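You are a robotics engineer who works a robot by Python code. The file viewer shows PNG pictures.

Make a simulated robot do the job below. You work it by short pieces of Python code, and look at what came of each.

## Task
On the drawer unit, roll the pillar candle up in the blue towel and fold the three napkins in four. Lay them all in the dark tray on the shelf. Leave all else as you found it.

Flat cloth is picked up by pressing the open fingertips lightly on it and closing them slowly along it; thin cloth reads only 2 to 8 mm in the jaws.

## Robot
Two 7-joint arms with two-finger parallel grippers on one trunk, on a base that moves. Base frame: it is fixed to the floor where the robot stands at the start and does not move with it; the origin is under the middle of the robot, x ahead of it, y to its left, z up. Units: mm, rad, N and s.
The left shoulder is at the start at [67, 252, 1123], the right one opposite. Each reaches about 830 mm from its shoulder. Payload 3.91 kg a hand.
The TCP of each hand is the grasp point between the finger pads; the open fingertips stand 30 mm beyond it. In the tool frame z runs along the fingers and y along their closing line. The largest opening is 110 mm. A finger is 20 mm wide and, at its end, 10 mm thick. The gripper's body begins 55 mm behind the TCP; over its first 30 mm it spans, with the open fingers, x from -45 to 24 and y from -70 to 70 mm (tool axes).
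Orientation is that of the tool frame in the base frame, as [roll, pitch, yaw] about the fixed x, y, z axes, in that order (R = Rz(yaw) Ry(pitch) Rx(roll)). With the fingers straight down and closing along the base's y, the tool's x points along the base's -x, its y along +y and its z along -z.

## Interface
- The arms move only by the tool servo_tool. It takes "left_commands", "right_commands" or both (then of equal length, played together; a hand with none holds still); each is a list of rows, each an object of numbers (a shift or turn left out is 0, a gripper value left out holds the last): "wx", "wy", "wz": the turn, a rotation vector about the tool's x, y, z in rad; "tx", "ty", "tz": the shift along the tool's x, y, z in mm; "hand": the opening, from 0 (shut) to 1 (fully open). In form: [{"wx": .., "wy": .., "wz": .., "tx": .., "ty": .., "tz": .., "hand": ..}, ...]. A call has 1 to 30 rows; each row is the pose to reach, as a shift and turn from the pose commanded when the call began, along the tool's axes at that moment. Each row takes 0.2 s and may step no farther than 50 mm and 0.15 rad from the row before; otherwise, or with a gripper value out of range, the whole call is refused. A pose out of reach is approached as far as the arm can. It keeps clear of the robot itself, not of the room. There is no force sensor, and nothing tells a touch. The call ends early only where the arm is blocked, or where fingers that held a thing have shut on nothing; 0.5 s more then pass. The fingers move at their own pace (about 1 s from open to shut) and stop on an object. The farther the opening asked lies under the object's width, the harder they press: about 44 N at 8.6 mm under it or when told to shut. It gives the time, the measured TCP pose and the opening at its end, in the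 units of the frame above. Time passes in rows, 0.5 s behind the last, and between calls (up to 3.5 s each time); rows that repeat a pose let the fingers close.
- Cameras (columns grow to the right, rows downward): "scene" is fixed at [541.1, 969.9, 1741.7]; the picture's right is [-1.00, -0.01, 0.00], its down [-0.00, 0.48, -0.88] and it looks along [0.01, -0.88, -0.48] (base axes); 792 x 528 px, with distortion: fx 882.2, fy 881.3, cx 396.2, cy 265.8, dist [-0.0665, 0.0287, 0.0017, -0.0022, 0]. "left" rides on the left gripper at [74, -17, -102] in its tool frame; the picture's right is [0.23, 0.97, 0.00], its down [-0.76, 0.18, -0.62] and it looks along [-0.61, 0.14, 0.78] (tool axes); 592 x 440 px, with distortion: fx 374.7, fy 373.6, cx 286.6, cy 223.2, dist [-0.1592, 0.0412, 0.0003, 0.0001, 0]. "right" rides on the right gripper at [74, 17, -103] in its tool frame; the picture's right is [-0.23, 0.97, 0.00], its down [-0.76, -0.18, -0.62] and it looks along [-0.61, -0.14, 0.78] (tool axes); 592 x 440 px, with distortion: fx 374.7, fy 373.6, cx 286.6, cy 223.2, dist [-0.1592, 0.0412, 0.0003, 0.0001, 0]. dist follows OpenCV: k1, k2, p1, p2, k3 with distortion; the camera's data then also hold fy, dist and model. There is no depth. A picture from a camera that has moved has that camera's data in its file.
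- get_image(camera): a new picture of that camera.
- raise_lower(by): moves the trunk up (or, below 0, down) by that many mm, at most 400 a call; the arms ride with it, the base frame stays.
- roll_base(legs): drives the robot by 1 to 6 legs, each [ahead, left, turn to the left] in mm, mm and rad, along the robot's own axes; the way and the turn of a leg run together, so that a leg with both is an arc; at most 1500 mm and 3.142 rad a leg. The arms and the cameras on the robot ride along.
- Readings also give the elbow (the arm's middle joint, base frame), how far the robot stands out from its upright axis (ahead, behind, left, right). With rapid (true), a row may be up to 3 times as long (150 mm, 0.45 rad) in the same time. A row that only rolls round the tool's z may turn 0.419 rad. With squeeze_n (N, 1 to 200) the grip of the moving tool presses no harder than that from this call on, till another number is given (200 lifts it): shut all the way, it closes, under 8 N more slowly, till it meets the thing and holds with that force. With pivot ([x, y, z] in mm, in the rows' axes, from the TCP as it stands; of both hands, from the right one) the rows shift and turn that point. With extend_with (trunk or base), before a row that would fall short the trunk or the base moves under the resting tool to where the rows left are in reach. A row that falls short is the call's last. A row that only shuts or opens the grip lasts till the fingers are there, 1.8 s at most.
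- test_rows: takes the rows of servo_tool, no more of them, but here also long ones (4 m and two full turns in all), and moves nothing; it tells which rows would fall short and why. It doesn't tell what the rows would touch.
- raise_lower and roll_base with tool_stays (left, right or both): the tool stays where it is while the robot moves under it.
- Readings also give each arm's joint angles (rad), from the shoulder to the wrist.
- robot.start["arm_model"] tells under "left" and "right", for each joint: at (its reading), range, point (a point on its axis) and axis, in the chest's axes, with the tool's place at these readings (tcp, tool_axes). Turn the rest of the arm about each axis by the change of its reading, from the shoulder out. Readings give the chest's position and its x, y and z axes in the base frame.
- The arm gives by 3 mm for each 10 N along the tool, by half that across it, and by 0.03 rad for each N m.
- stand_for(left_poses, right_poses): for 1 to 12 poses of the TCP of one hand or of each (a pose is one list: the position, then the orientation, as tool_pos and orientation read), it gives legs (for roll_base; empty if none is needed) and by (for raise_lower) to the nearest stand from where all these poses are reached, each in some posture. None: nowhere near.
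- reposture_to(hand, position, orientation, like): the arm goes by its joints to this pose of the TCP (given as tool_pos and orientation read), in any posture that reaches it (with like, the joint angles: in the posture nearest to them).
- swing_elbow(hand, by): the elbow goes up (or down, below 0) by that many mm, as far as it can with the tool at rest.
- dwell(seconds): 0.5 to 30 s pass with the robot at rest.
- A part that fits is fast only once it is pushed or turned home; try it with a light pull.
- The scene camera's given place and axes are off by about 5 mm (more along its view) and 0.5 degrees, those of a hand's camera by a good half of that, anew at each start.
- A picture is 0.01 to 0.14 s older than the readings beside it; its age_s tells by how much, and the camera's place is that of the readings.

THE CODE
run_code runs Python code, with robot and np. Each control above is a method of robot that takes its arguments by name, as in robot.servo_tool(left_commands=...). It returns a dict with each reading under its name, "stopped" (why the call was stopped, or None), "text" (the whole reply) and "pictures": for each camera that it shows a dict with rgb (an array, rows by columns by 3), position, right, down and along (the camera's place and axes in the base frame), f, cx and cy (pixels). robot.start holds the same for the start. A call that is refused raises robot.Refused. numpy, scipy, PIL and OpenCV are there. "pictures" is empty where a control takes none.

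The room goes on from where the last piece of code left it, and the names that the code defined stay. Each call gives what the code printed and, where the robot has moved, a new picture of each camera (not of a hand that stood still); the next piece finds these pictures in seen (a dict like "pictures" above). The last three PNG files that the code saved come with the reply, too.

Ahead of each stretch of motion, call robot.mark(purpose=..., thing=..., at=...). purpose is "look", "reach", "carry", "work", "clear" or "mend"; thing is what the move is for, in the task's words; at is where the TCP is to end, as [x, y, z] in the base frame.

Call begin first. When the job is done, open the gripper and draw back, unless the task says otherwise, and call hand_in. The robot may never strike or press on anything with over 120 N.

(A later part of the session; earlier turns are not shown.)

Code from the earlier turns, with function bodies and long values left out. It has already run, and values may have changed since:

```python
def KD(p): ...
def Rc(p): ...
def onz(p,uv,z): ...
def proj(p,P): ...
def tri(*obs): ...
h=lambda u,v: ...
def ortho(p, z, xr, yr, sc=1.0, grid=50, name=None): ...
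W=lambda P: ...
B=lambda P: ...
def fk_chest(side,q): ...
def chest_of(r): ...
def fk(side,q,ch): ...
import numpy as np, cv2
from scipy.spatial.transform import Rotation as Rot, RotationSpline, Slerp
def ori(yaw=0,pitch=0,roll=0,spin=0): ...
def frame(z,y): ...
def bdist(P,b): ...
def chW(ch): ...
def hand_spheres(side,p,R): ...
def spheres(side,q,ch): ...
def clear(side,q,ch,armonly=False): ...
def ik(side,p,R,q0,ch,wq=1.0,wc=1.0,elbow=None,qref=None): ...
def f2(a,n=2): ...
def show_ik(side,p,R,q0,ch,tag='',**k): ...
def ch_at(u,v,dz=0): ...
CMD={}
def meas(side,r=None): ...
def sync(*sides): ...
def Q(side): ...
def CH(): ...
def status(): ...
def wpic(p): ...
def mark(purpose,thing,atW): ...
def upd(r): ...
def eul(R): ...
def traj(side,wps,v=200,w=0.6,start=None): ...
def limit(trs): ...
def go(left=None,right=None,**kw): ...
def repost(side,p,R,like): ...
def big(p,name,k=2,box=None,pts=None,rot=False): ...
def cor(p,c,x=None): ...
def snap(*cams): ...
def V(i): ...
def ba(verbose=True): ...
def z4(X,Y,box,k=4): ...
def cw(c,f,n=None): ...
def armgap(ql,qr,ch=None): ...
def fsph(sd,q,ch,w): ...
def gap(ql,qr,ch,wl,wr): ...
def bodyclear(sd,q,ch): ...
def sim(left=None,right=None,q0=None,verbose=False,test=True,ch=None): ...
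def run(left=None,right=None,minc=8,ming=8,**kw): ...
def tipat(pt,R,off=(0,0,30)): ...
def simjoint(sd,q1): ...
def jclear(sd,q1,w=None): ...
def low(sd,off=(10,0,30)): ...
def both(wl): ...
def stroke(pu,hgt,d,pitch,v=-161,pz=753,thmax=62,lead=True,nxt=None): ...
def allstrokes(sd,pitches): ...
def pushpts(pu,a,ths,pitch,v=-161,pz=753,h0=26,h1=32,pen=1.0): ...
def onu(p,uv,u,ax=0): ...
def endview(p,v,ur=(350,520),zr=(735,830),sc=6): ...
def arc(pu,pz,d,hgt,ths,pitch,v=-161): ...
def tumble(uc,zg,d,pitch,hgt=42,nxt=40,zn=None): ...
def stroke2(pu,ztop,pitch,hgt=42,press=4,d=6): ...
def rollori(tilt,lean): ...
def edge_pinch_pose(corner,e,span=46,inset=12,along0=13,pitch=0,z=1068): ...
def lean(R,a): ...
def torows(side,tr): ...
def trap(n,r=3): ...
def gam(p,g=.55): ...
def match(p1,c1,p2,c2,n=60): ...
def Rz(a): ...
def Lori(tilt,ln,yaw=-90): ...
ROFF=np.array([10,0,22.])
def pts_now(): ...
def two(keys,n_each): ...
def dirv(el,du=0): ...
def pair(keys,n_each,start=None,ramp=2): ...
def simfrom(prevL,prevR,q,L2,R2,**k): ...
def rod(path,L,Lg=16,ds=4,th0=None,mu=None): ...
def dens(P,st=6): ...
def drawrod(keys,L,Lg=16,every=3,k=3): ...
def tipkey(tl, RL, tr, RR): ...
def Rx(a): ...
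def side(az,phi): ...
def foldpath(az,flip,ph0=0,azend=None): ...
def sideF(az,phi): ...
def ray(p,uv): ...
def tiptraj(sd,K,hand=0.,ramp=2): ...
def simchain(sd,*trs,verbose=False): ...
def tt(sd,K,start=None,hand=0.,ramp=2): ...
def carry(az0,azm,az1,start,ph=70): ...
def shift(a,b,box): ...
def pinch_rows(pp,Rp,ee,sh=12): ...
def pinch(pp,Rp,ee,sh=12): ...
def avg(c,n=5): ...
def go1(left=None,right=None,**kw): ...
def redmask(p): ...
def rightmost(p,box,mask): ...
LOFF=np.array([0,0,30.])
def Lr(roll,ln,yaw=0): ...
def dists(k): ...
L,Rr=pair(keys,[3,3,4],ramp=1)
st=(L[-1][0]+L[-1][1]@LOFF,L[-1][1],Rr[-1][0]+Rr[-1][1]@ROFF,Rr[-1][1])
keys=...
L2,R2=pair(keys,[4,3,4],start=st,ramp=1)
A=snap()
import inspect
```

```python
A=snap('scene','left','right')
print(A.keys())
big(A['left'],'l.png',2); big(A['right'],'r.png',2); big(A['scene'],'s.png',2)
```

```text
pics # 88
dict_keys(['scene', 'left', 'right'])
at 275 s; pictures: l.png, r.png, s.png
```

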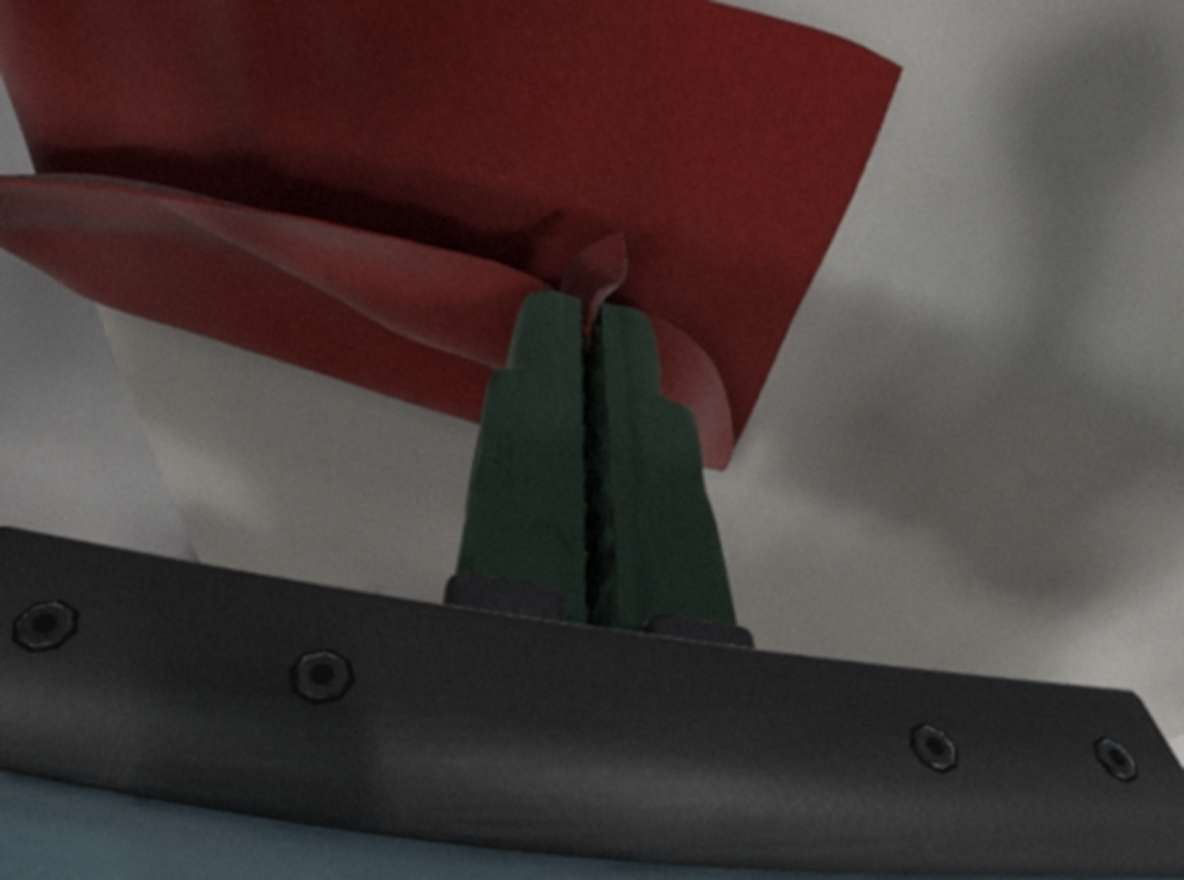

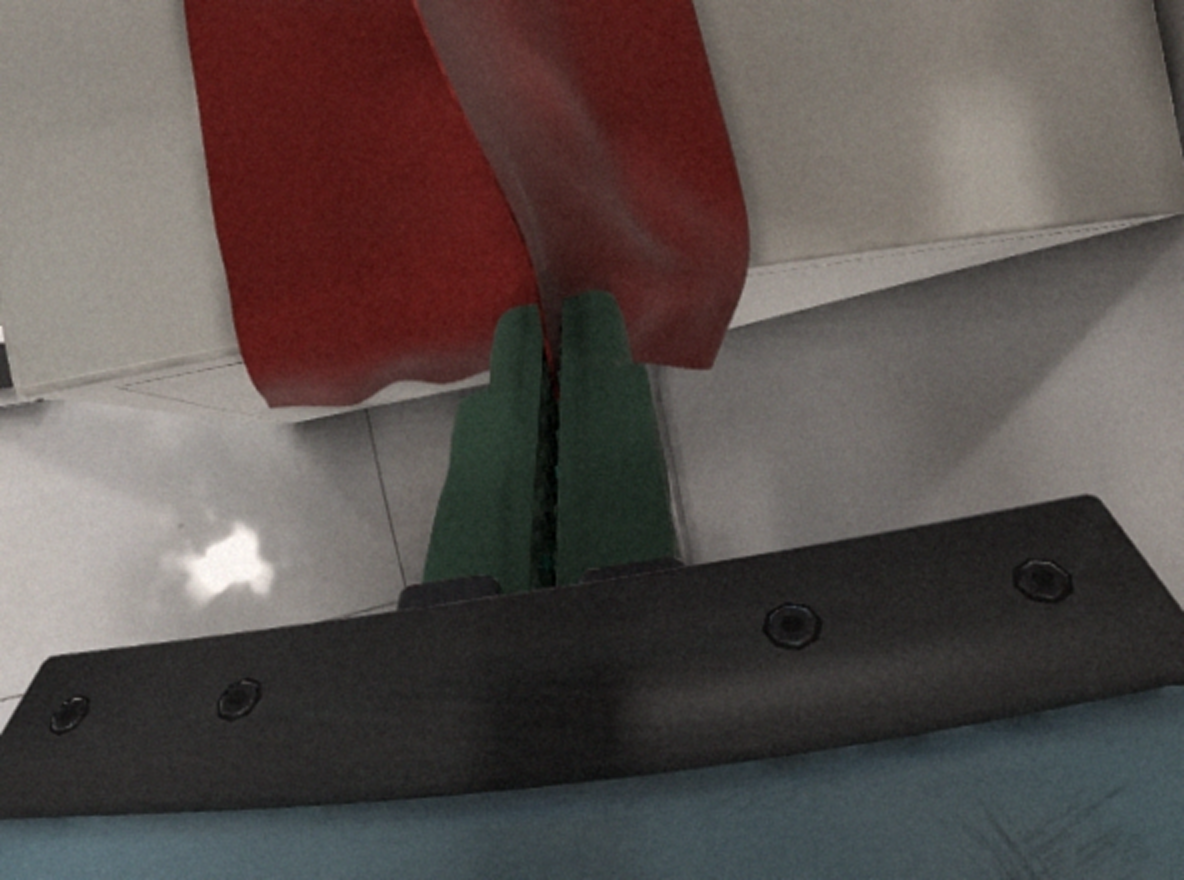

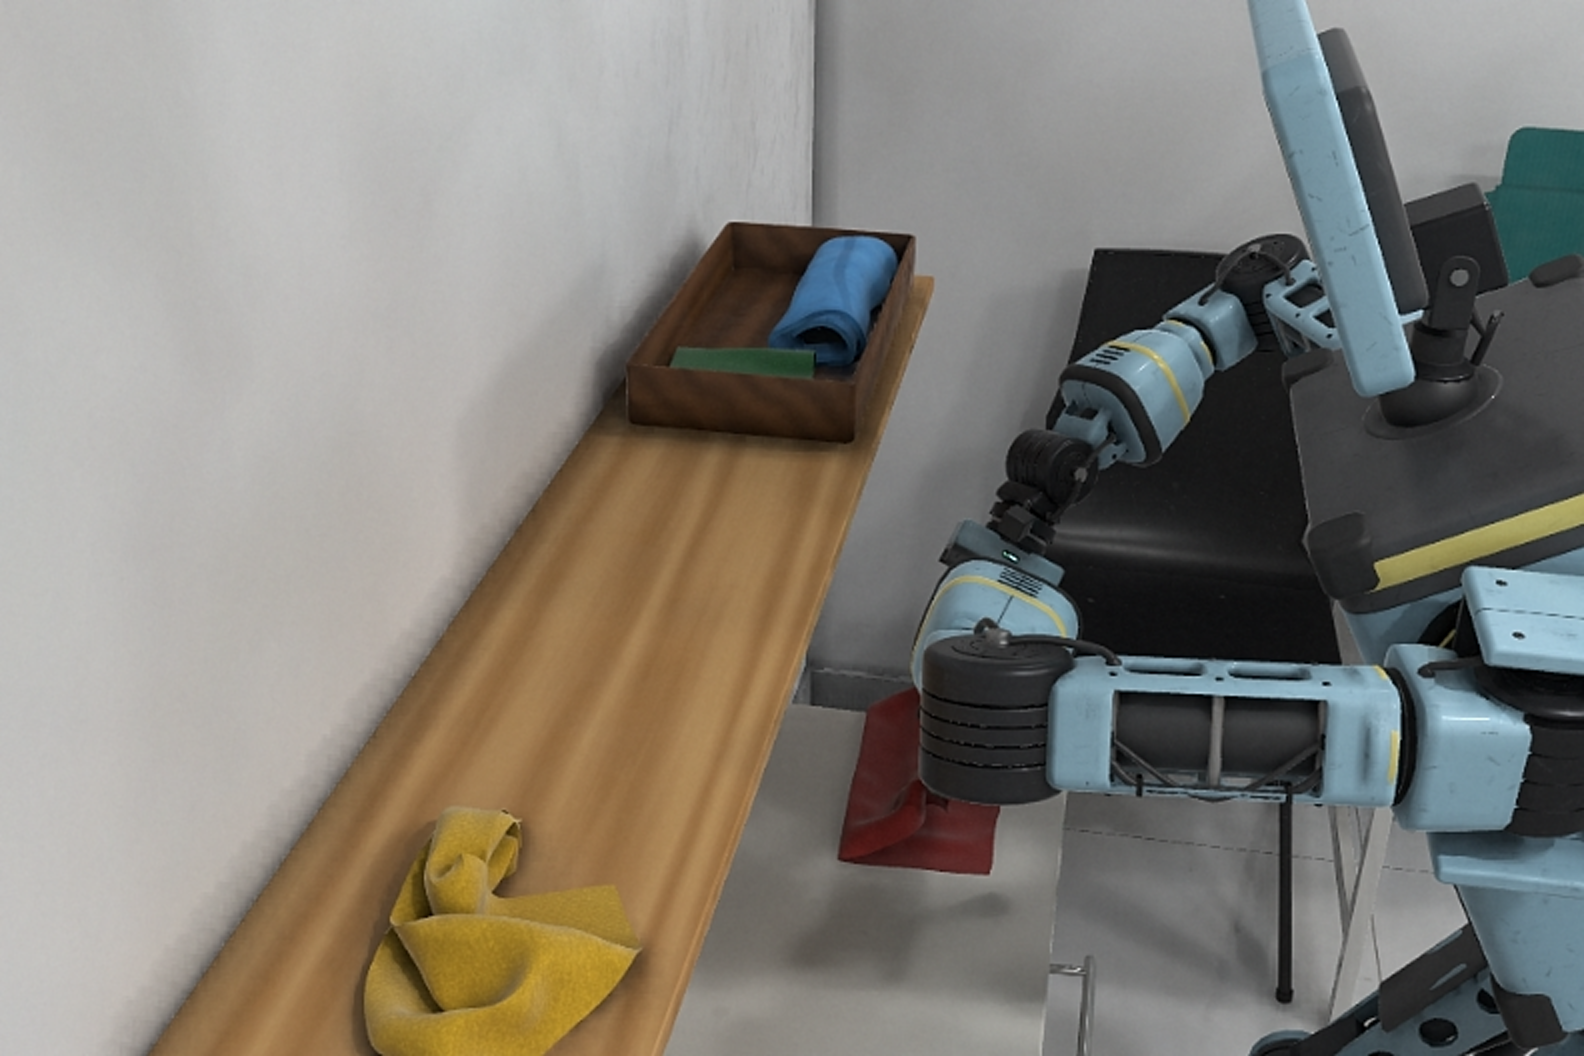

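```python
def oz(cam,x,y,z=751): 
    p=onz(A[cam],np.array(h(x,y),float),z); return np.round(p,1)
print(A['left']['position'])
for n,(c,x,y,z) in dict(Lcorner=('left',902,68,751),Lhem=('left',712,2,751),Lhem2=('left',850,40,751),Ledge=('left',735,445,751),Lfold=('left',100,305,753),Lfold2=('left',480,422,753),
   Rhem=('right',243,355,748),Rhem1=('right',213,200,748),Rhem2=('right',186,0,748),Rfold=('right',748,250,750),Rfold2=('right',693,0,750),
   Scor=('scene',990,874,751),Sfold=('scene',838,860,753),Sfold2=('scene',866,706,753)).items():
    p=oz(c,x,y,z); print(n,p,np.round(W(p),1))
```

```text
[ 352.6 -217.8  908.6]
Lcorner [ 404.4 -182.8  751. ] [ 430.8 -106.8  751. ]
Lhem [ 403.8 -222.6  751. ] [ 437.3 -146.   751. ]
Lhem2 [ 402.6 -194.6  751. ] [ 431.1 -118.7  751. ]
Ledge [ 525.9 -176.1  751. ] [549.  -78.3 751. ]
Lfold [ 555.5 -409.5  753. ] [ 620.3 -302.5  753. ]
Lfold2 [ 552.1 -257.3  753. ] [ 589.5 -153.4  753. ]
Rhem [ 400.5 -417.7  748. ] [ 469.3 -338.5  748. ]
Rhem1 [ 400.6 -377.5  748. ] [ 462.2 -299.   748. ]
Rhem2 [ 402.3 -323.5  748. ] [ 454.1 -245.6  748. ]
Rfold [ 546.6 -412.3  750. ] [ 612.  -306.9  750. ]
Rfold2 [ 545.5 -333.3  750. ] [ 596.7 -229.4  750. ]
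Scor [ 407.4 -178.3  751. ] [ 432.9 -101.8  751. ]
Sfold [ 540.8 -169.8  753. ] [562.6 -69.4 753. ]
Sfold2 [ 552.9 -413.7  753. ] [ 618.5 -307.1  753. ]
at 275 s; pictures: none, as the robot has not moved
```

```python
k1=tipkey((437,-227,790),Lr(9,10),(453,-430,783),rollori(32,26))
k2=tipkey((421,-227,773),Lr(6,6),(439,-429,762),rollori(31,28))
a,b=pts_now()
print(dists((a,CMD['left'][1],b,CMD['right'][1])),dists(k1),dists(k2))
L,R=pair([k1,k2],[3,3])
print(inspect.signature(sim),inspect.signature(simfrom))
print(sim('left',L)); print(sim('right',R))
```

```text
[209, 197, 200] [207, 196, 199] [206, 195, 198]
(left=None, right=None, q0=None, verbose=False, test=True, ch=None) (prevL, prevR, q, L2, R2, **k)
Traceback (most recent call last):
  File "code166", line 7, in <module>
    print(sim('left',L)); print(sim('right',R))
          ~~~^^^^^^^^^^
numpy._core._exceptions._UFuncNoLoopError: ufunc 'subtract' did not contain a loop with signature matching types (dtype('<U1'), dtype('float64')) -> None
at 275 s; pictures: none, as the robot has not moved
```

```python
print(sim(L,R))
mark('work','red napkin',(421,-227,803))
run(L,R)
A=snap('scene','left','right')
big(A['left'],'l.png',2); big(A['right'],'r.png',2); big(A['scene'],'s.png',4,box=(380,310,560,460))
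```

```text
sim left 6 rows; end q [2.00 0.09 -1.91 1.73 1.33 -1.14 1.71] el [396 86 1095] err 0.0 margin (0.49, 2, 5) {'shelf': (57, 0)}
sim right 6 rows; end q [1.91 1.31 -2.08 2.11 -2.01 0.33 -0.76] el [172 -733 1093] err 0.1 margin (0.4, 4, 5) {'unit': (74, 5)}
  arm gap (131, 5)
{'ok': True, 'clear': 57, 'gap': 131, 'q': {'left': array([ 2. ,  0.1, -1.9,  1.7,  1.3, -1.1,  1.7]), 'right': array([ 1.9,  1.3, -2.1,  2.1, -2. ,  0.3, -0.8])}}
sim left 6 rows; end q [2.00 0.09 -1.91 1.73 1.33 -1.14 1.71] el [396 86 1095] err 0.0 margin (0.49, 2, 5) {'shelf': (57, 0)}
sim right 6 rows; end q [1.91 1.31 -2.08 2.11 -2.01 0.33 -0.76] el [172 -733 1093] err 0.1 margin (0.4, 4, 5) {'unit': (74, 5)}
  arm gap (131, 5)
t 276.8 stopped None chest [46 -166 1132] pitch 28.0
  left [418.0 -224.0 802.3] z [0.10 -0.11 -0.99] y [0.01 0.99 -0.11] w 2.3 dcmd [0.1 -0.2 -0.4] 0.004 q [2.01 0.09 -1.92 1.73 1.34 -1.13 1.71] el [397 86 1096] {'shelf': 60}
  right [426.7 -443.9 784.6] z [0.40 0.52 -0.76] y [0.88 -0.00 0.47] w 1.7 dcmd [-0.2 0.6 -0.1] 0.003 q [1.92 1.31 -2.08 2.12 -2.02 0.34 -0.74] el [172 -733 1092] {}
pics # 89
at 277 s; pictures: scene, right, left, l.png, r.png, s.png
```

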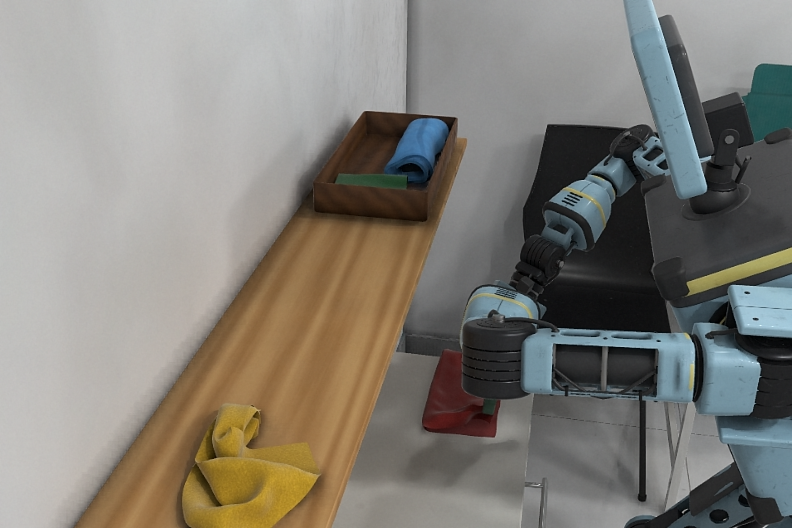

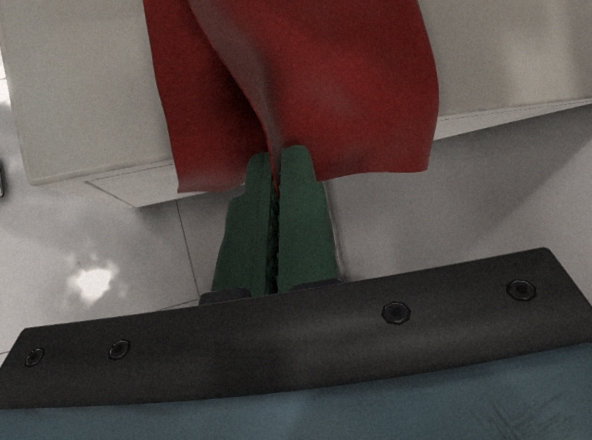

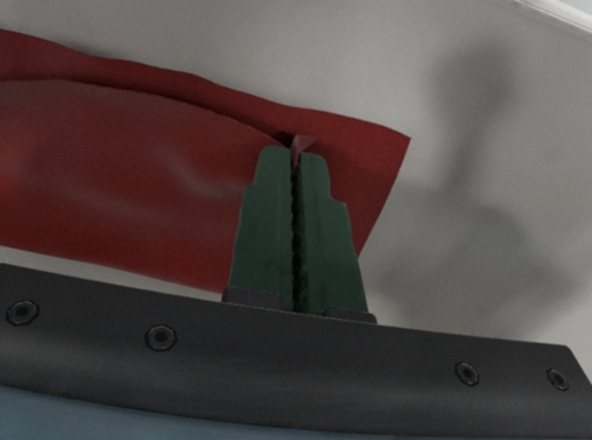

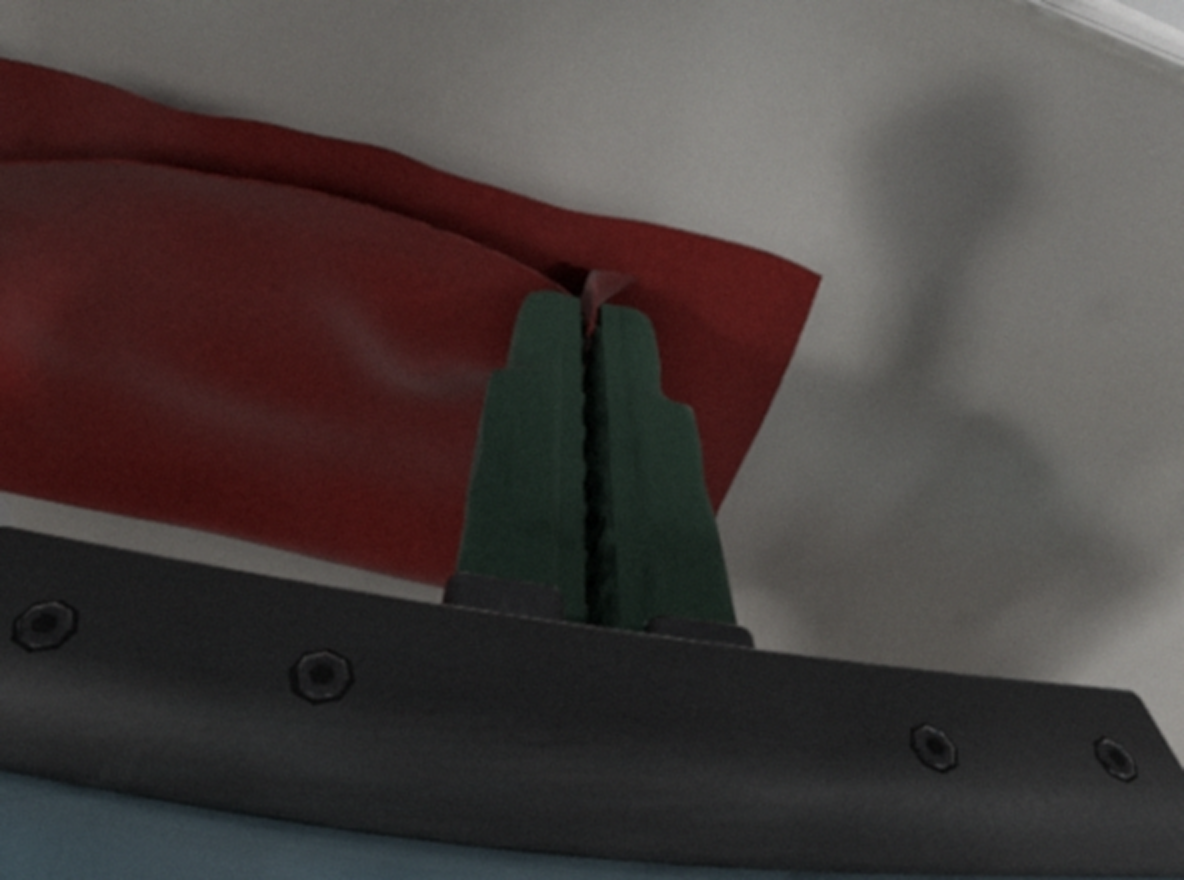

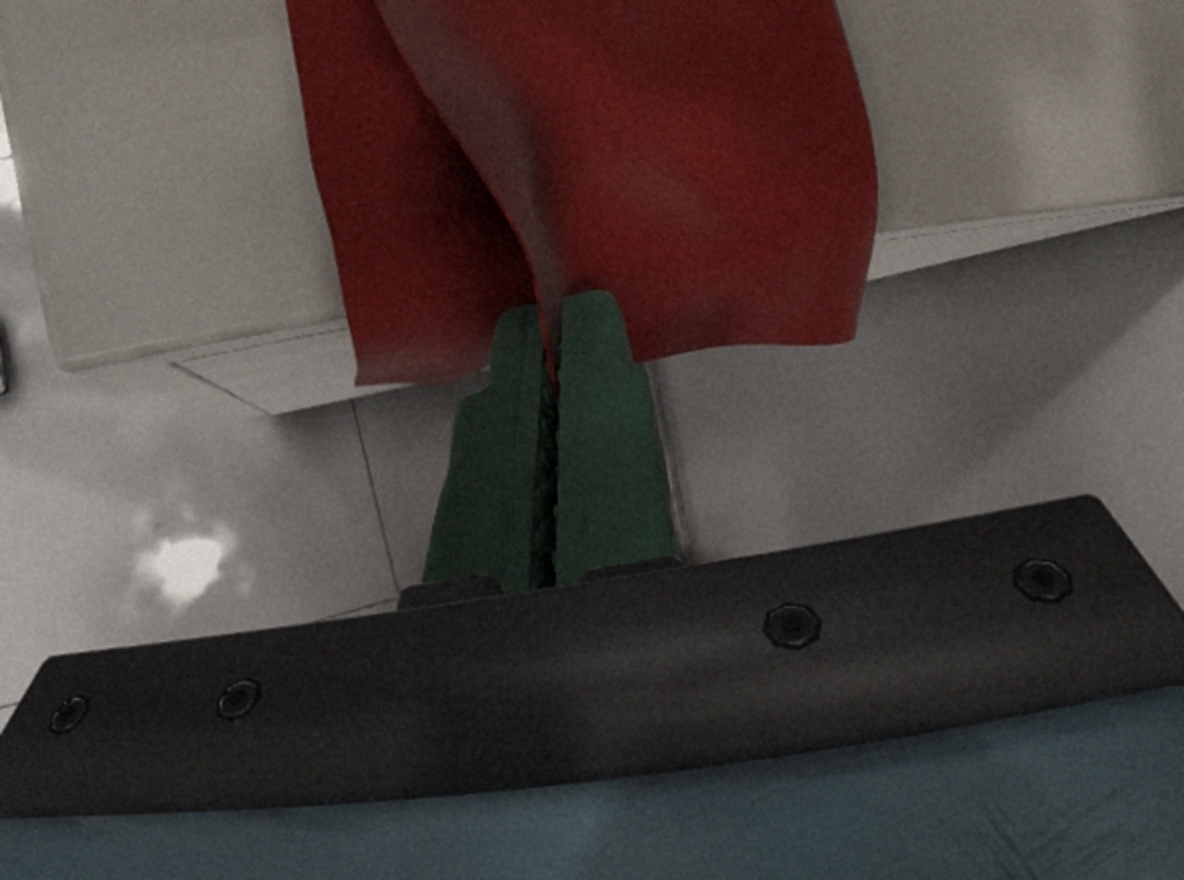

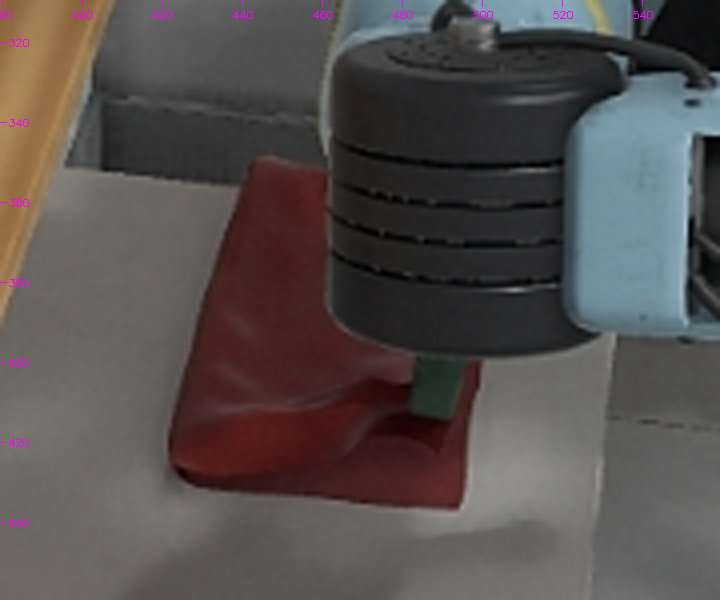

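```python
for n,(c,x,y,z) in dict(Lcorner=('left',822,275,751),Lhem=('left',380,148,751),Lhem2=('left',0,58,751),Ltop=('left',635,275,754),Ltop760=('left',635,275,762),Ledge1=('left',300,185,765),Ledge2=('left',300,185,775),Lfold=('left',0,492,753),Lfold2=('left',440,583,753),
   Rhem=('right',348,322,748),Rhem1=('right',315,170,748),Rhem2=('right',288,0,748),Rfold=('right',877,220,750),Rfold2=('right',836,0,750),Rtop=('right',378,0,765),Rtop2=('right',378,0,775)).items():
    p=oz(c,x,y,z); print(n,p)
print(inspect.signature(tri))
try: print(tri([(A['left'],h(635,275)),(A['scene'],(380+443/4,310+452/4))]))
except Exception as e: print(e)
big(gam(A['left'],0.6),'l.png',5,box=(240,90,440,220))
```

```text
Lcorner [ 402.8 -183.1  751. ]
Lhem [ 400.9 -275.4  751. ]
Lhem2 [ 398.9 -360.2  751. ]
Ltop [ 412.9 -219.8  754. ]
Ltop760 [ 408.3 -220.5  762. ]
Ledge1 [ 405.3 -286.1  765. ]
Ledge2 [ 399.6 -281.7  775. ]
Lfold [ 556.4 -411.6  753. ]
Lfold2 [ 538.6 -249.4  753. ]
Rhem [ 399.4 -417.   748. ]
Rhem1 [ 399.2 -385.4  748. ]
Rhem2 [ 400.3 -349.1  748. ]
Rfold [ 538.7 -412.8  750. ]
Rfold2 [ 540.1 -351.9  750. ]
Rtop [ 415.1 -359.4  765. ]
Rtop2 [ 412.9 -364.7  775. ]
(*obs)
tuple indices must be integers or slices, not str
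at 277 s; pictures: l.png
```

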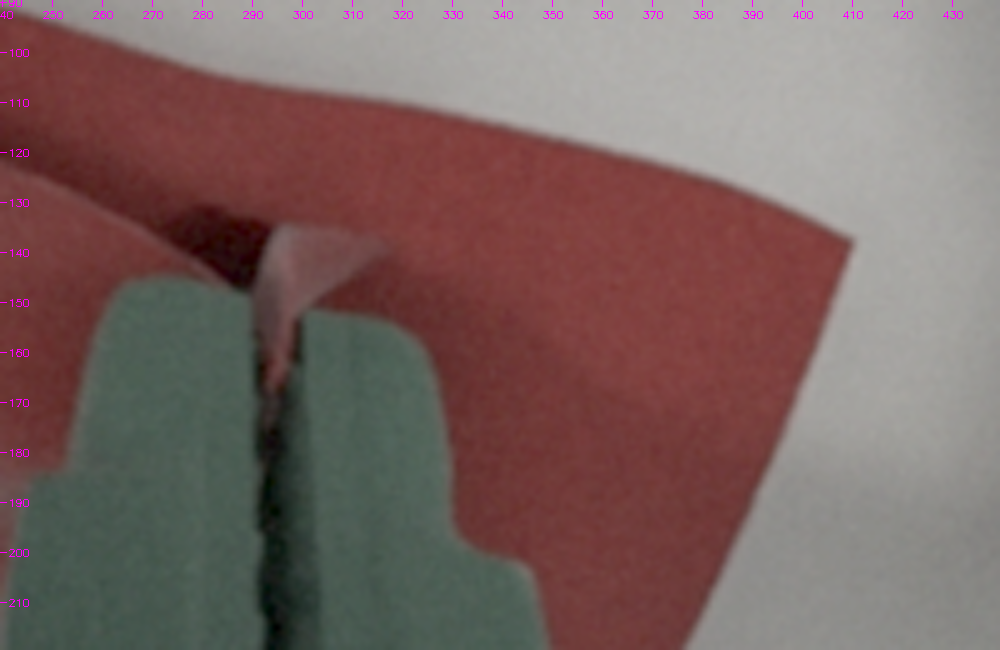

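```python
RL0=Lr(0,3)
def tp(tip,R,hand): return (tipat(np.array(tip,float),R),R,float(hand))
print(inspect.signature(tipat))
L=[tp((420,-229,765),Lr(3,5),0),tp((419,-232,757),Lr(1,4),0),tp((419,-233,752.5),RL0,0)]
for hh in (.12,.22,.32,.42): L.append(tp((419,-233+hh*55,752),RL0,hh))
L+= [L[-1],tp((418,-209,765),RL0,.42),tp((415,-200,795),Lr(0,5),.42),tp((412,-190,825),Lr(0,8),.42)]
R0=CMD['right'][1]
R=[tp((439,-429,762),R0,0)]*4+[tp((439,-429,765),R0,.1),tp((439,-429,768),R0,.2),tp((439,-429,770),R0,.3),tp((439,-429,770),R0,.3),tp((432,-440,780),R0,.3),tp((425,-460,792),rollori(34,26),.35),tp((425,-478,797),rollori(39,24),.4)]
print(len(L),len(R))
sim(L,R)
print(np.round(sideF(85,0),2)); print(np.round(rollori(39,24),2))
for az,phi in ((85,0),(80,30),(75,50),(70,60)):
    print(az,phi,np.degrees(Rot.from_matrix(sideF(az,phi).T@rollori(39,24)).magnitude()))
```

```text
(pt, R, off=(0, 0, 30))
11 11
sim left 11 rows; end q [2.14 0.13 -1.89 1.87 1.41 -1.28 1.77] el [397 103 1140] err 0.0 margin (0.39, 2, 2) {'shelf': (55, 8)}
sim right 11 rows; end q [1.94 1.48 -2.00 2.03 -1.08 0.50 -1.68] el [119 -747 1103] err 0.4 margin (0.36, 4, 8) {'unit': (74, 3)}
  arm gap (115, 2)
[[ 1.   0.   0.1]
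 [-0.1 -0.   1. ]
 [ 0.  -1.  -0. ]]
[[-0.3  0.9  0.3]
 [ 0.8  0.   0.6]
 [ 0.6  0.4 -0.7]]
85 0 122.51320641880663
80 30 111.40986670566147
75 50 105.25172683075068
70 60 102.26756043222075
at 277 s; pictures: scene
```

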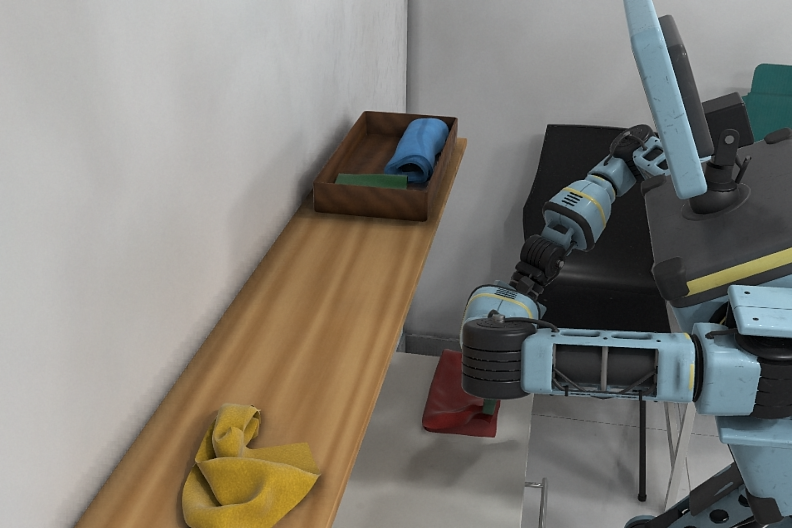

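```python
mark('work','red napkin',(419,-210,782))
run(L[:8],R[:8])
mark('clear','red napkin',(412,-190,855))
run(L[8:],R[8:])
A=snap('scene','left','right')
big(A['left'],'l.png',2); big(A['right'],'r.png',2); big(A['scene'],'s.png',4,box=(380,310,560,460))
```

```text
sim left 8 rows; end q [1.99 0.05 -1.95 1.65 1.41 -1.20 1.66] el [396 76 1088] err 0.0 margin (0.39, 2, 2) {'shelf': (57, 4)}
sim right 8 rows; end q [1.94 1.32 -2.08 2.13 -1.98 0.35 -0.78] el [168 -735 1095] err 0.0 margin (0.38, 4, 6) {'unit': (74, 3)}
  arm gap (115, 2)
t 278.4 stopped None chest [46 -166 1132] pitch 28.0
  left [417.0 -209.6 781.6] z [0.05 -0.00 -1.00] y [0.00 1.00 -0.00] w 46.5 dcmd [-0.4 0.3 -0.4] 0.004 q [1.98 0.06 -1.94 1.66 1.40 -1.20 1.65] el [395 78 1085] {'shelf': 58}
  right [426.8 -443.7 792.5] z [0.40 0.51 -0.76] y [0.88 -0.00 0.47] w 33.3 dcmd [-0.1 0.7 -0.2] 0.003 q [1.93 1.32 -2.08 2.13 -2.00 0.36 -0.76] el [168 -735 1094] {}
sim left 3 rows; end q [2.13 0.14 -1.88 1.87 1.41 -1.29 1.77] el [397 103 1137] err 0.0 margin (0.47, 2, 0) {'shelf': (56, 0)}
sim right 3 rows; end q [1.93 1.48 -1.99 2.02 -1.07 0.50 -1.68] el [119 -747 1103] err 0.4 margin (0.36, 4, 0) {}
  arm gap (150, 0)
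t 279.8 stopped None chest [46 -166 1132] pitch 28.0
  left [407.9 -190.2 853.9] z [0.14 -0.00 -0.99] y [0.00 1.00 -0.00] w 46.5 dcmd [0.1 -0.2 -0.8] 0.005 q [2.14 0.14 -1.89 1.87 1.41 -1.27 1.77] el [397 103 1139] {}
  right [415.3 -496.5 818.8] z [0.32 0.63 -0.71] y [0.91 -0.00 0.41] w 44.2 dcmd [-0.2 0.4 0.5] 0.004 q [1.99 1.48 -2.05 2.02 -1.05 0.49 -1.70] el [120 -748 1105] {}
pics # 90
at 280 s; pictures: scene, right, left, l.png, r.png, s.png
```

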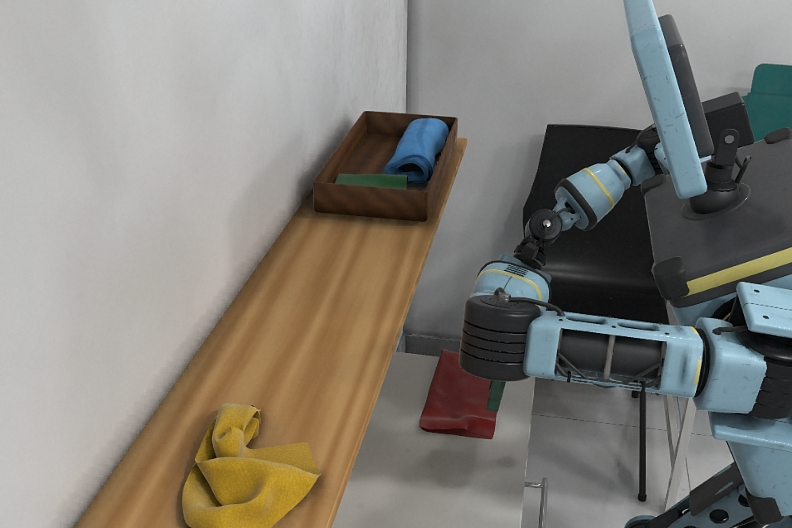

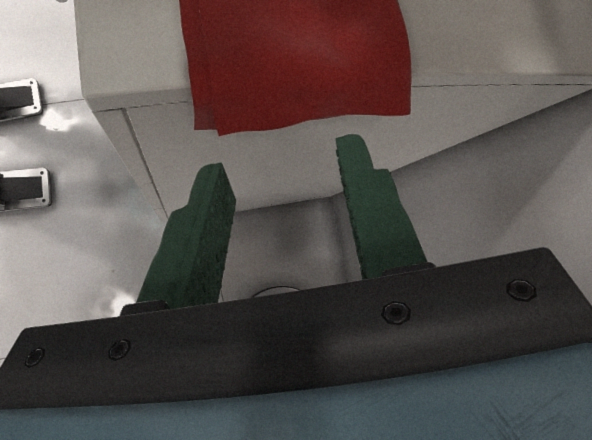

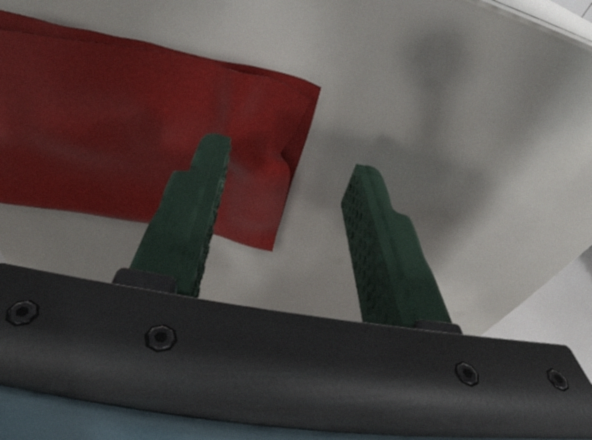

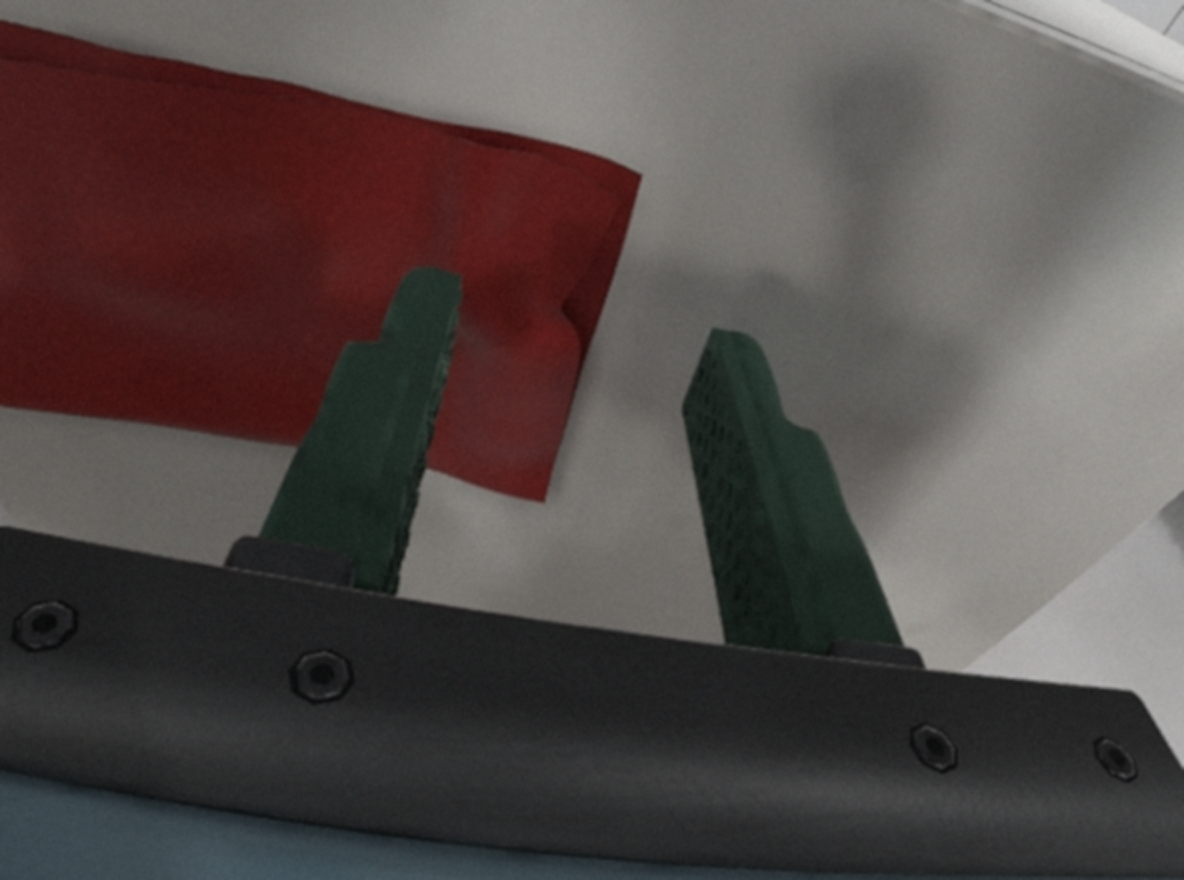

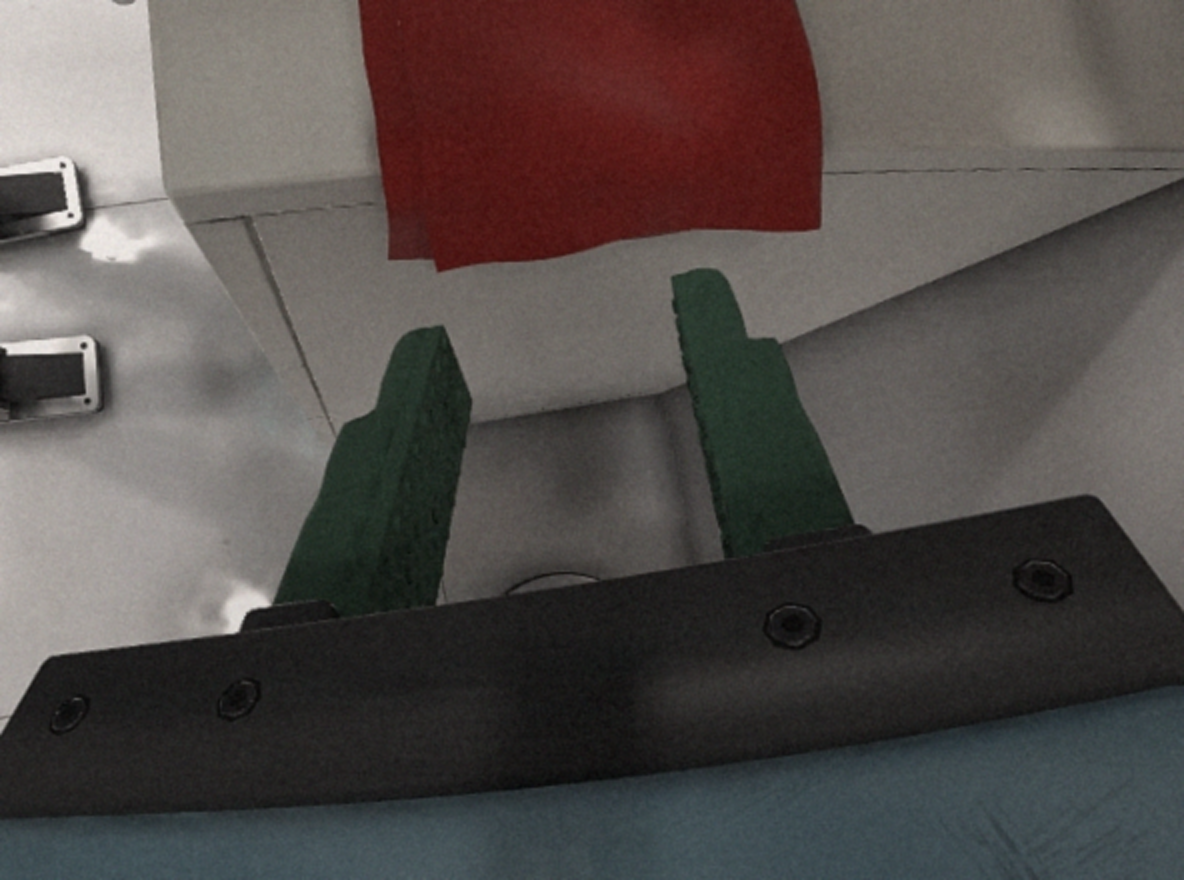

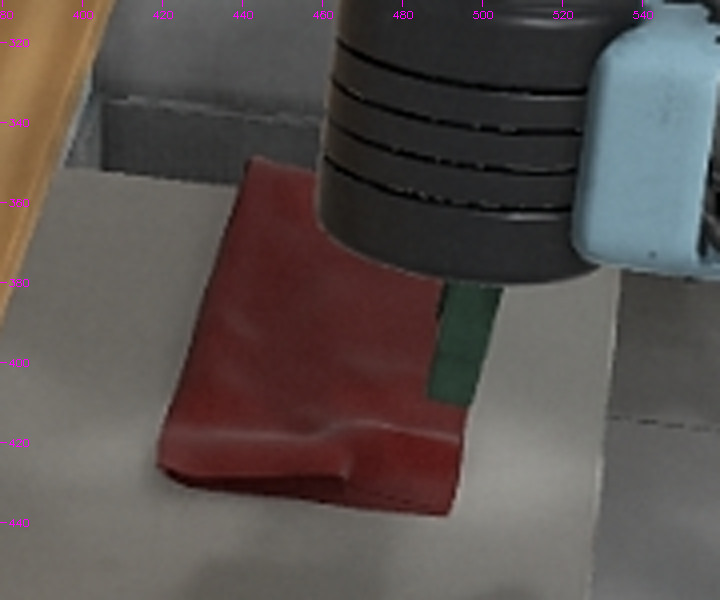

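```python
for n,(c,x,y,z) in dict(Lcorner=('left',641,175,751),Lfold=('left',545,501,753),Lhem=('left',0,20,751),Ltop=('left',0,58,753),Lf2=('left',0,406,753),
   Rlow=('right',388,259,738),Rtop=('right',437,272,745),Rfold=('right',821,229,745),Rfold2=('right',821,145,748),Rhem=('right',380,178,748),Rtop2=('right',410,100,750),Tcor=('right',165,190,747),Tedge=('right',1000,148,747)).items():
    p=oz(c,x,y,z); print(n,p)
print(tri(A['right'],h(821,229),A['scene'],(380+250/4,310+157/4)) if False else '')
try: print(tri((A['right'],h(821,229)),(A['scene'],(380+250/4,310+157/4))))
except Exception as e: print(e)
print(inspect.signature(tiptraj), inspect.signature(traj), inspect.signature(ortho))
big(A['scene'],'s.png',5,box=(165,385,335,528))
```

```text
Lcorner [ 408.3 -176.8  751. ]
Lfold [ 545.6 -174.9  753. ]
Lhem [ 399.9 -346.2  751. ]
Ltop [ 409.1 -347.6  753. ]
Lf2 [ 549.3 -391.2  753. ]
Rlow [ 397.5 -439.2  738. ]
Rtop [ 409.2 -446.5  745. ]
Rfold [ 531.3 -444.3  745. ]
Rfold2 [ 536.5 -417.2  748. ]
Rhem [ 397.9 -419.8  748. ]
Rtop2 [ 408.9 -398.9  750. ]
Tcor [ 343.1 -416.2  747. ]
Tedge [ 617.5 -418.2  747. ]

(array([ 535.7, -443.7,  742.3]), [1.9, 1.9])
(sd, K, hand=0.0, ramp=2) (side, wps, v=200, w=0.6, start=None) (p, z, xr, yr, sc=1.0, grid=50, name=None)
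at 280 s; pictures: s.png
```

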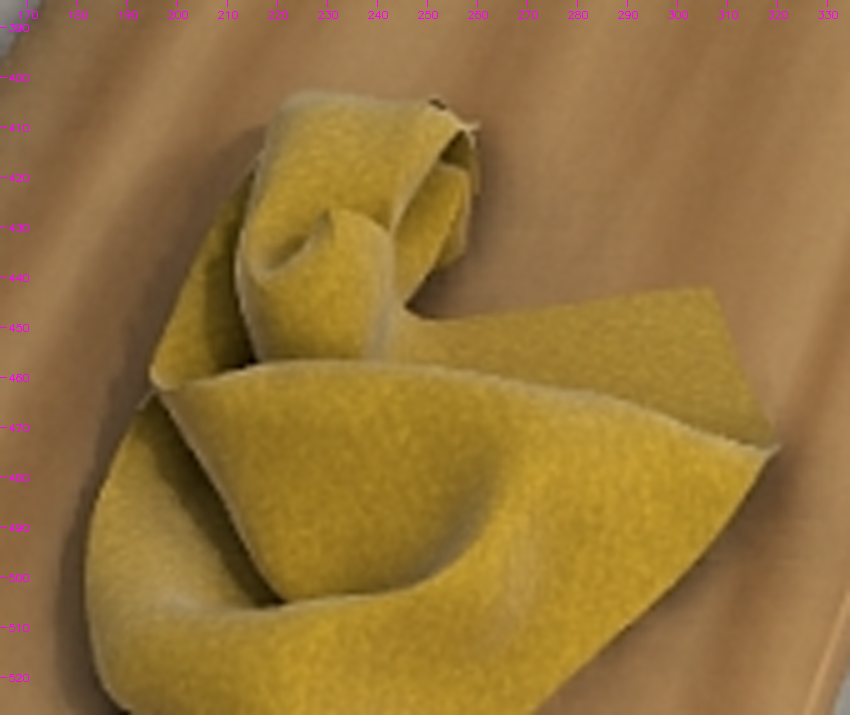

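```python
uc=470
def ttk(sd,K,hands=None,start=None,ramp=2):
    T=tt(sd,K,start=start,ramp=ramp)
    if hands is None: hands=(CMD[sd][2] if start is None else start[2],)*2
    hs=np.interp(np.linspace(0,1,len(T)),np.linspace(0,1,len(hands)),hands)
    return [(p,R,float(x)) for (p,R,_),x in zip(T,hs)]
def slerp(Ra,Rb,f): return Slerp([0,1],Rot.from_matrix(np.array([Ra,Rb])))(f).as_matrix()
Ra=CMD['right'][1]; Rb=sideF(85,0)
R=ttk('right',[((440,-492,780),slerp(Ra,Rb,.45),8),((uc-10,-464,740),Rb,10)],hands=(.42,.55,.55))
L=ttk('left',[((400,-140,950),Lr(4,6),8),((415,-40,1120),Lr(15,-6),10)],hands=(.43,.43))
r=sim(L,R)
def camview(sd,pos,R):
    p=dict(A[sd]); off=np.array([74,-17 if sd=='left' else 17,-102.])
    P0,R0=meas(sd)[:2]
    M=R@R0.T
    p['position']=pos+M@(np.array(A[sd]['position'])-P0)
    for k in ('right','down','along'): p[k]=M@np.array(A[sd][k])
    return p
p=camview('left',L[-1][0],L[-1][1]); print(np.round(proj(p,[(400,-300,750),(540,-300,750),(400,-445,750),(540,-445,750)])))
# whole second fold, dry run
S=[((uc,-414,738),.545),((uc,-415,744),.42),((uc,-422,747),.29),((uc,-427,750),.22),((uc,-415,751),.2)]
sc=[tp((uc-5,-440,738),Rb,.545)]+[tp(t,Rb,x) for t,x in S]
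st=tp((uc,-415,748),Rb,0)
for azl in (82,76,72):
    F=ttk('right',[((uc,-460,790),sideF(84,26),4),((uc,-503,863),sideF(82,62),5),((uc,-472,877),sideF((82+azl)/2,76),2),((uc,-438,878),sideF(azl,88),2),((uc,-403,857),sideF(azl,98),2),((uc,-360,807),sideF(azl,108),2),((uc,-321,764),sideF(azl,120),3)],start=st)
    print(azl); simfrom(L,R,r['q'],None,sc+[st]+F)
```

```text
sim left 18 rows; end q [2.46 0.71 -1.42 1.85 2.17 -1.65 1.27] el [312 281 1231] err 0.0 margin (0.36, 6, 17) {'shelf': (70, 0), 'body': (78, 16)}
sim right 18 rows; end q [1.47 0.88 -2.00 0.93 0.34 1.51 -0.93] el [251 -657 982] err 0.1 margin (0.5, 6, 17) {}
  arm gap (231, 0)
[[172.   4.]
 [160. 102.]
 [ 84. -17.]
 [ 81.  78.]]
82
sim right 27 rows; end q [2.20 0.15 -2.29 1.73 -1.69 1.38 1.55] el [396 -444 1151] err 0.2 margin (0.21, 3, 14) {'shelf': (6, 19), 'unit': (53, 26), 'tray': (34, 19)}
  arm gap (165, 26)
76
sim right 27 rows; end q [2.19 0.16 -2.28 1.81 -1.83 1.41 1.64] el [396 -450 1147] err 0.2 margin (0.21, 3, 14) {'shelf': (14, 18), 'unit': (49, 26), 'tray': (41, 18)}
  arm gap (169, 26)
72
sim right 27 rows; end q [2.18 0.17 -2.28 1.86 -1.92 1.43 1.70] el [396 -453 1143] err 0.2 margin (0.21, 3, 14) {'shelf': (18, 17), 'unit': (45, 26), 'tray': (46, 17)}
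  arm gap (173, 26)
at 280 s; pictures: scene
```

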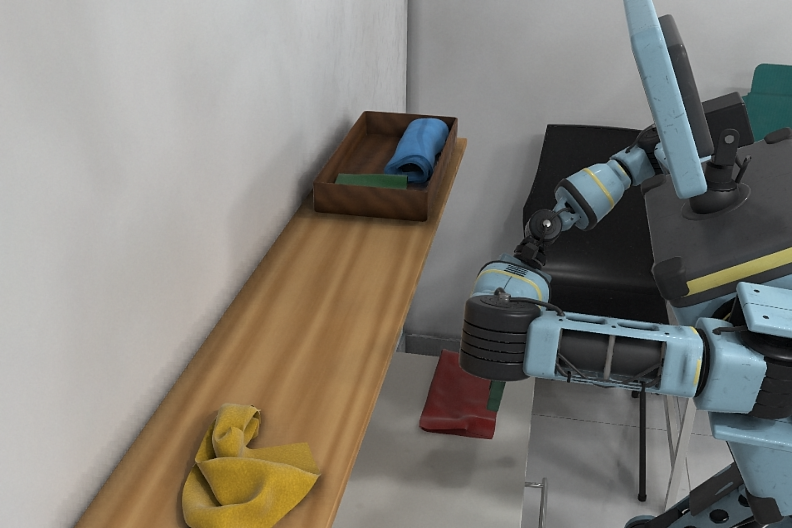

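```python
def sideG(az,phi): return Rot.from_euler('x',-phi,degrees=True).as_matrix()@sideF(az,0)
print(np.round(sideG(90,60)-sideF(90,60),3).max())
def fold2(uc,az,st):
    return ttk('right',[((uc,-460,790),sideG(az,26),4),((uc,-503,863),sideG(az,62),5),((uc,-472,877),sideG(az,76),2),((uc,-438,878),sideG(az,88),2),((uc,-403,857),sideG(az,98),2),((uc,-360,807),sideG(az,108),2),((uc,-321,764),sideG(az,120),3)],start=st)
for az in (85,80,76,72):
    Rb=sideF(az,0)
    R=ttk('right',[((440,-492,780),slerp(Ra,Rb,.45),8),((uc-12,-464,740),Rb,10)],hands=(.42,.55,.55))
    r=sim(L,R,test=False)
    sc=[tp((uc-5,-440,738),Rb,.545)]+[tp(t,Rb,x) for t,x in S]
    st=tp((uc,-415,748),Rb,0)
    print('az',az); simfrom(L,R,r['q'],None,sc+[st]+fold2(uc,az,st))
```

```text
0.0
sim left 18 rows; end q [2.46 0.71 -1.42 1.85 2.17 -1.65 1.27] el [312 281 1231] err 0.0 margin (0.36, 6, 17) {'shelf': (70, 0), 'body': (78, 16)}
sim right 18 rows; end q [1.47 0.88 -2.00 0.94 0.34 1.51 -0.94] el [250 -658 983] err 0.1 margin (0.5, 6, 17) {}
  arm gap (231, 0)
az 85
sim right 27 rows; end q [2.21 0.14 -2.29 1.69 -1.62 1.38 1.50] el [396 -442 1152] err 0.1 margin (0.21, 3, 14) {'shelf': (5, 19), 'unit': (55, 26), 'tray': (32, 19)}
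  arm gap (164, 26)
sim left 18 rows; end q [2.46 0.71 -1.42 1.85 2.17 -1.65 1.27] el [312 281 1231] err 0.0 margin (0.36, 6, 17) {'shelf': (70, 0), 'body': (78, 16)}
sim right 18 rows; end q [1.46 0.94 -2.00 1.04 0.39 1.41 -0.98] el [238 -670 989] err 0.1 margin (0.51, 4, 0) {}
  arm gap (231, 0)
az 80
sim right 27 rows; end q [2.20 0.15 -2.29 1.76 -1.74 1.39 1.58] el [396 -446 1150] err 0.2 margin (0.2, 3, 14) {'shelf': (8, 19), 'unit': (52, 26), 'tray': (36, 19)}
  arm gap (166, 26)
sim left 18 rows; end q [2.46 0.71 -1.42 1.85 2.17 -1.65 1.27] el [312 281 1231] err 0.0 margin (0.36, 6, 17) {'shelf': (70, 0), 'body': (78, 16)}
sim right 18 rows; end q [1.45 0.98 -2.00 1.12 0.44 1.34 -1.02] el [229 -679 994] err 0.1 margin (0.51, 4, 0) {}
  arm gap (231, 0)
az 76
sim right 27 rows; end q [2.19 0.16 -2.28 1.81 -1.83 1.41 1.64] el [396 -450 1147] err 0.2 margin (0.2, 3, 13) {'shelf': (15, 19), 'unit': (49, 26), 'tray': (42, 19)}
  arm gap (169, 26)
sim left 18 rows; end q [2.46 0.71 -1.42 1.85 2.17 -1.65 1.27] el [312 281 1231] err 0.0 margin (0.36, 6, 17) {'shelf': (70, 0), 'body': (78, 16)}
sim right 18 rows; end q [1.44 1.01 -1.99 1.19 0.50 1.27 -1.07] el [220 -686 997] err 0.1 margin (0.51, 4, 0) {}
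  arm gap (231, 0)
az 72
sim right 27 rows; end q [2.18 0.18 -2.28 1.86 -1.92 1.44 1.70] el [396 -454 1142] err 0.3 margin (0.19, 3, 13) {'shelf': (24, 19), 'unit': (45, 26), 'tray': (50, 19)}
  arm gap (173, 26)
at 280 s; pictures: none, as the robot has not moved
```

```python
az2=72; Rb=sideF(az2,0)
R=ttk('right',[((440,-492,780),slerp(Ra,Rb,.45),7),((uc-12,-464,740),Rb,9)],hands=(.42,.55,.55))
L=ttk('left',[((400,-140,950),Lr(4,6),7),((420,-40,1120),Lr(15,-4),9)],hands=(.43,.43))
mark('reach','red napkin',R[-1][0])
run(L,R)
A=snap('scene','left','right')
big(A['left'],'l.png',2); big(gam(A['right'],.7),'r.png',2); big(A['scene'],'s.png',4,box=(380,310,560,460))
```

```text
sim left 28 rows; end q [2.46 0.71 -1.43 1.86 2.14 -1.63 1.26] el [311 281 1233] err 0.0 margin (0.37, 6, 27) {'shelf': (71, 0), 'body': (79, 26)}
sim right 28 rows; end q [1.45 1.01 -2.00 1.19 0.50 1.28 -1.07] el [221 -686 998] err 0.1 margin (0.52, 3, 0) {}
  arm gap (232, 0)
t 285.9 stopped None chest [46 -166 1132] pitch 28.0
  left [422.3 -31.9 1148.2] z [-0.07 -0.26 -0.96] y [-0.02 0.97 -0.26] w 46.5 dcmd [0.3 0.3 -0.7] 0.004 q [2.46 0.72 -1.43 1.86 2.15 -1.64 1.26] el [311 282 1232] {}
  right [448.9 -492.1 740.7] z [0.31 0.95 -0.00] y [0.00 -0.00 -1.00] w 59.1 dcmd [0.2 0.4 0.7] 0.004 q [1.43 1.02 -1.95 1.19 0.47 1.26 -1.05] el [218 -687 996] {}
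pics # 91
at 286 s; pictures: scene, right, left, l.png, r.png, s.png
```

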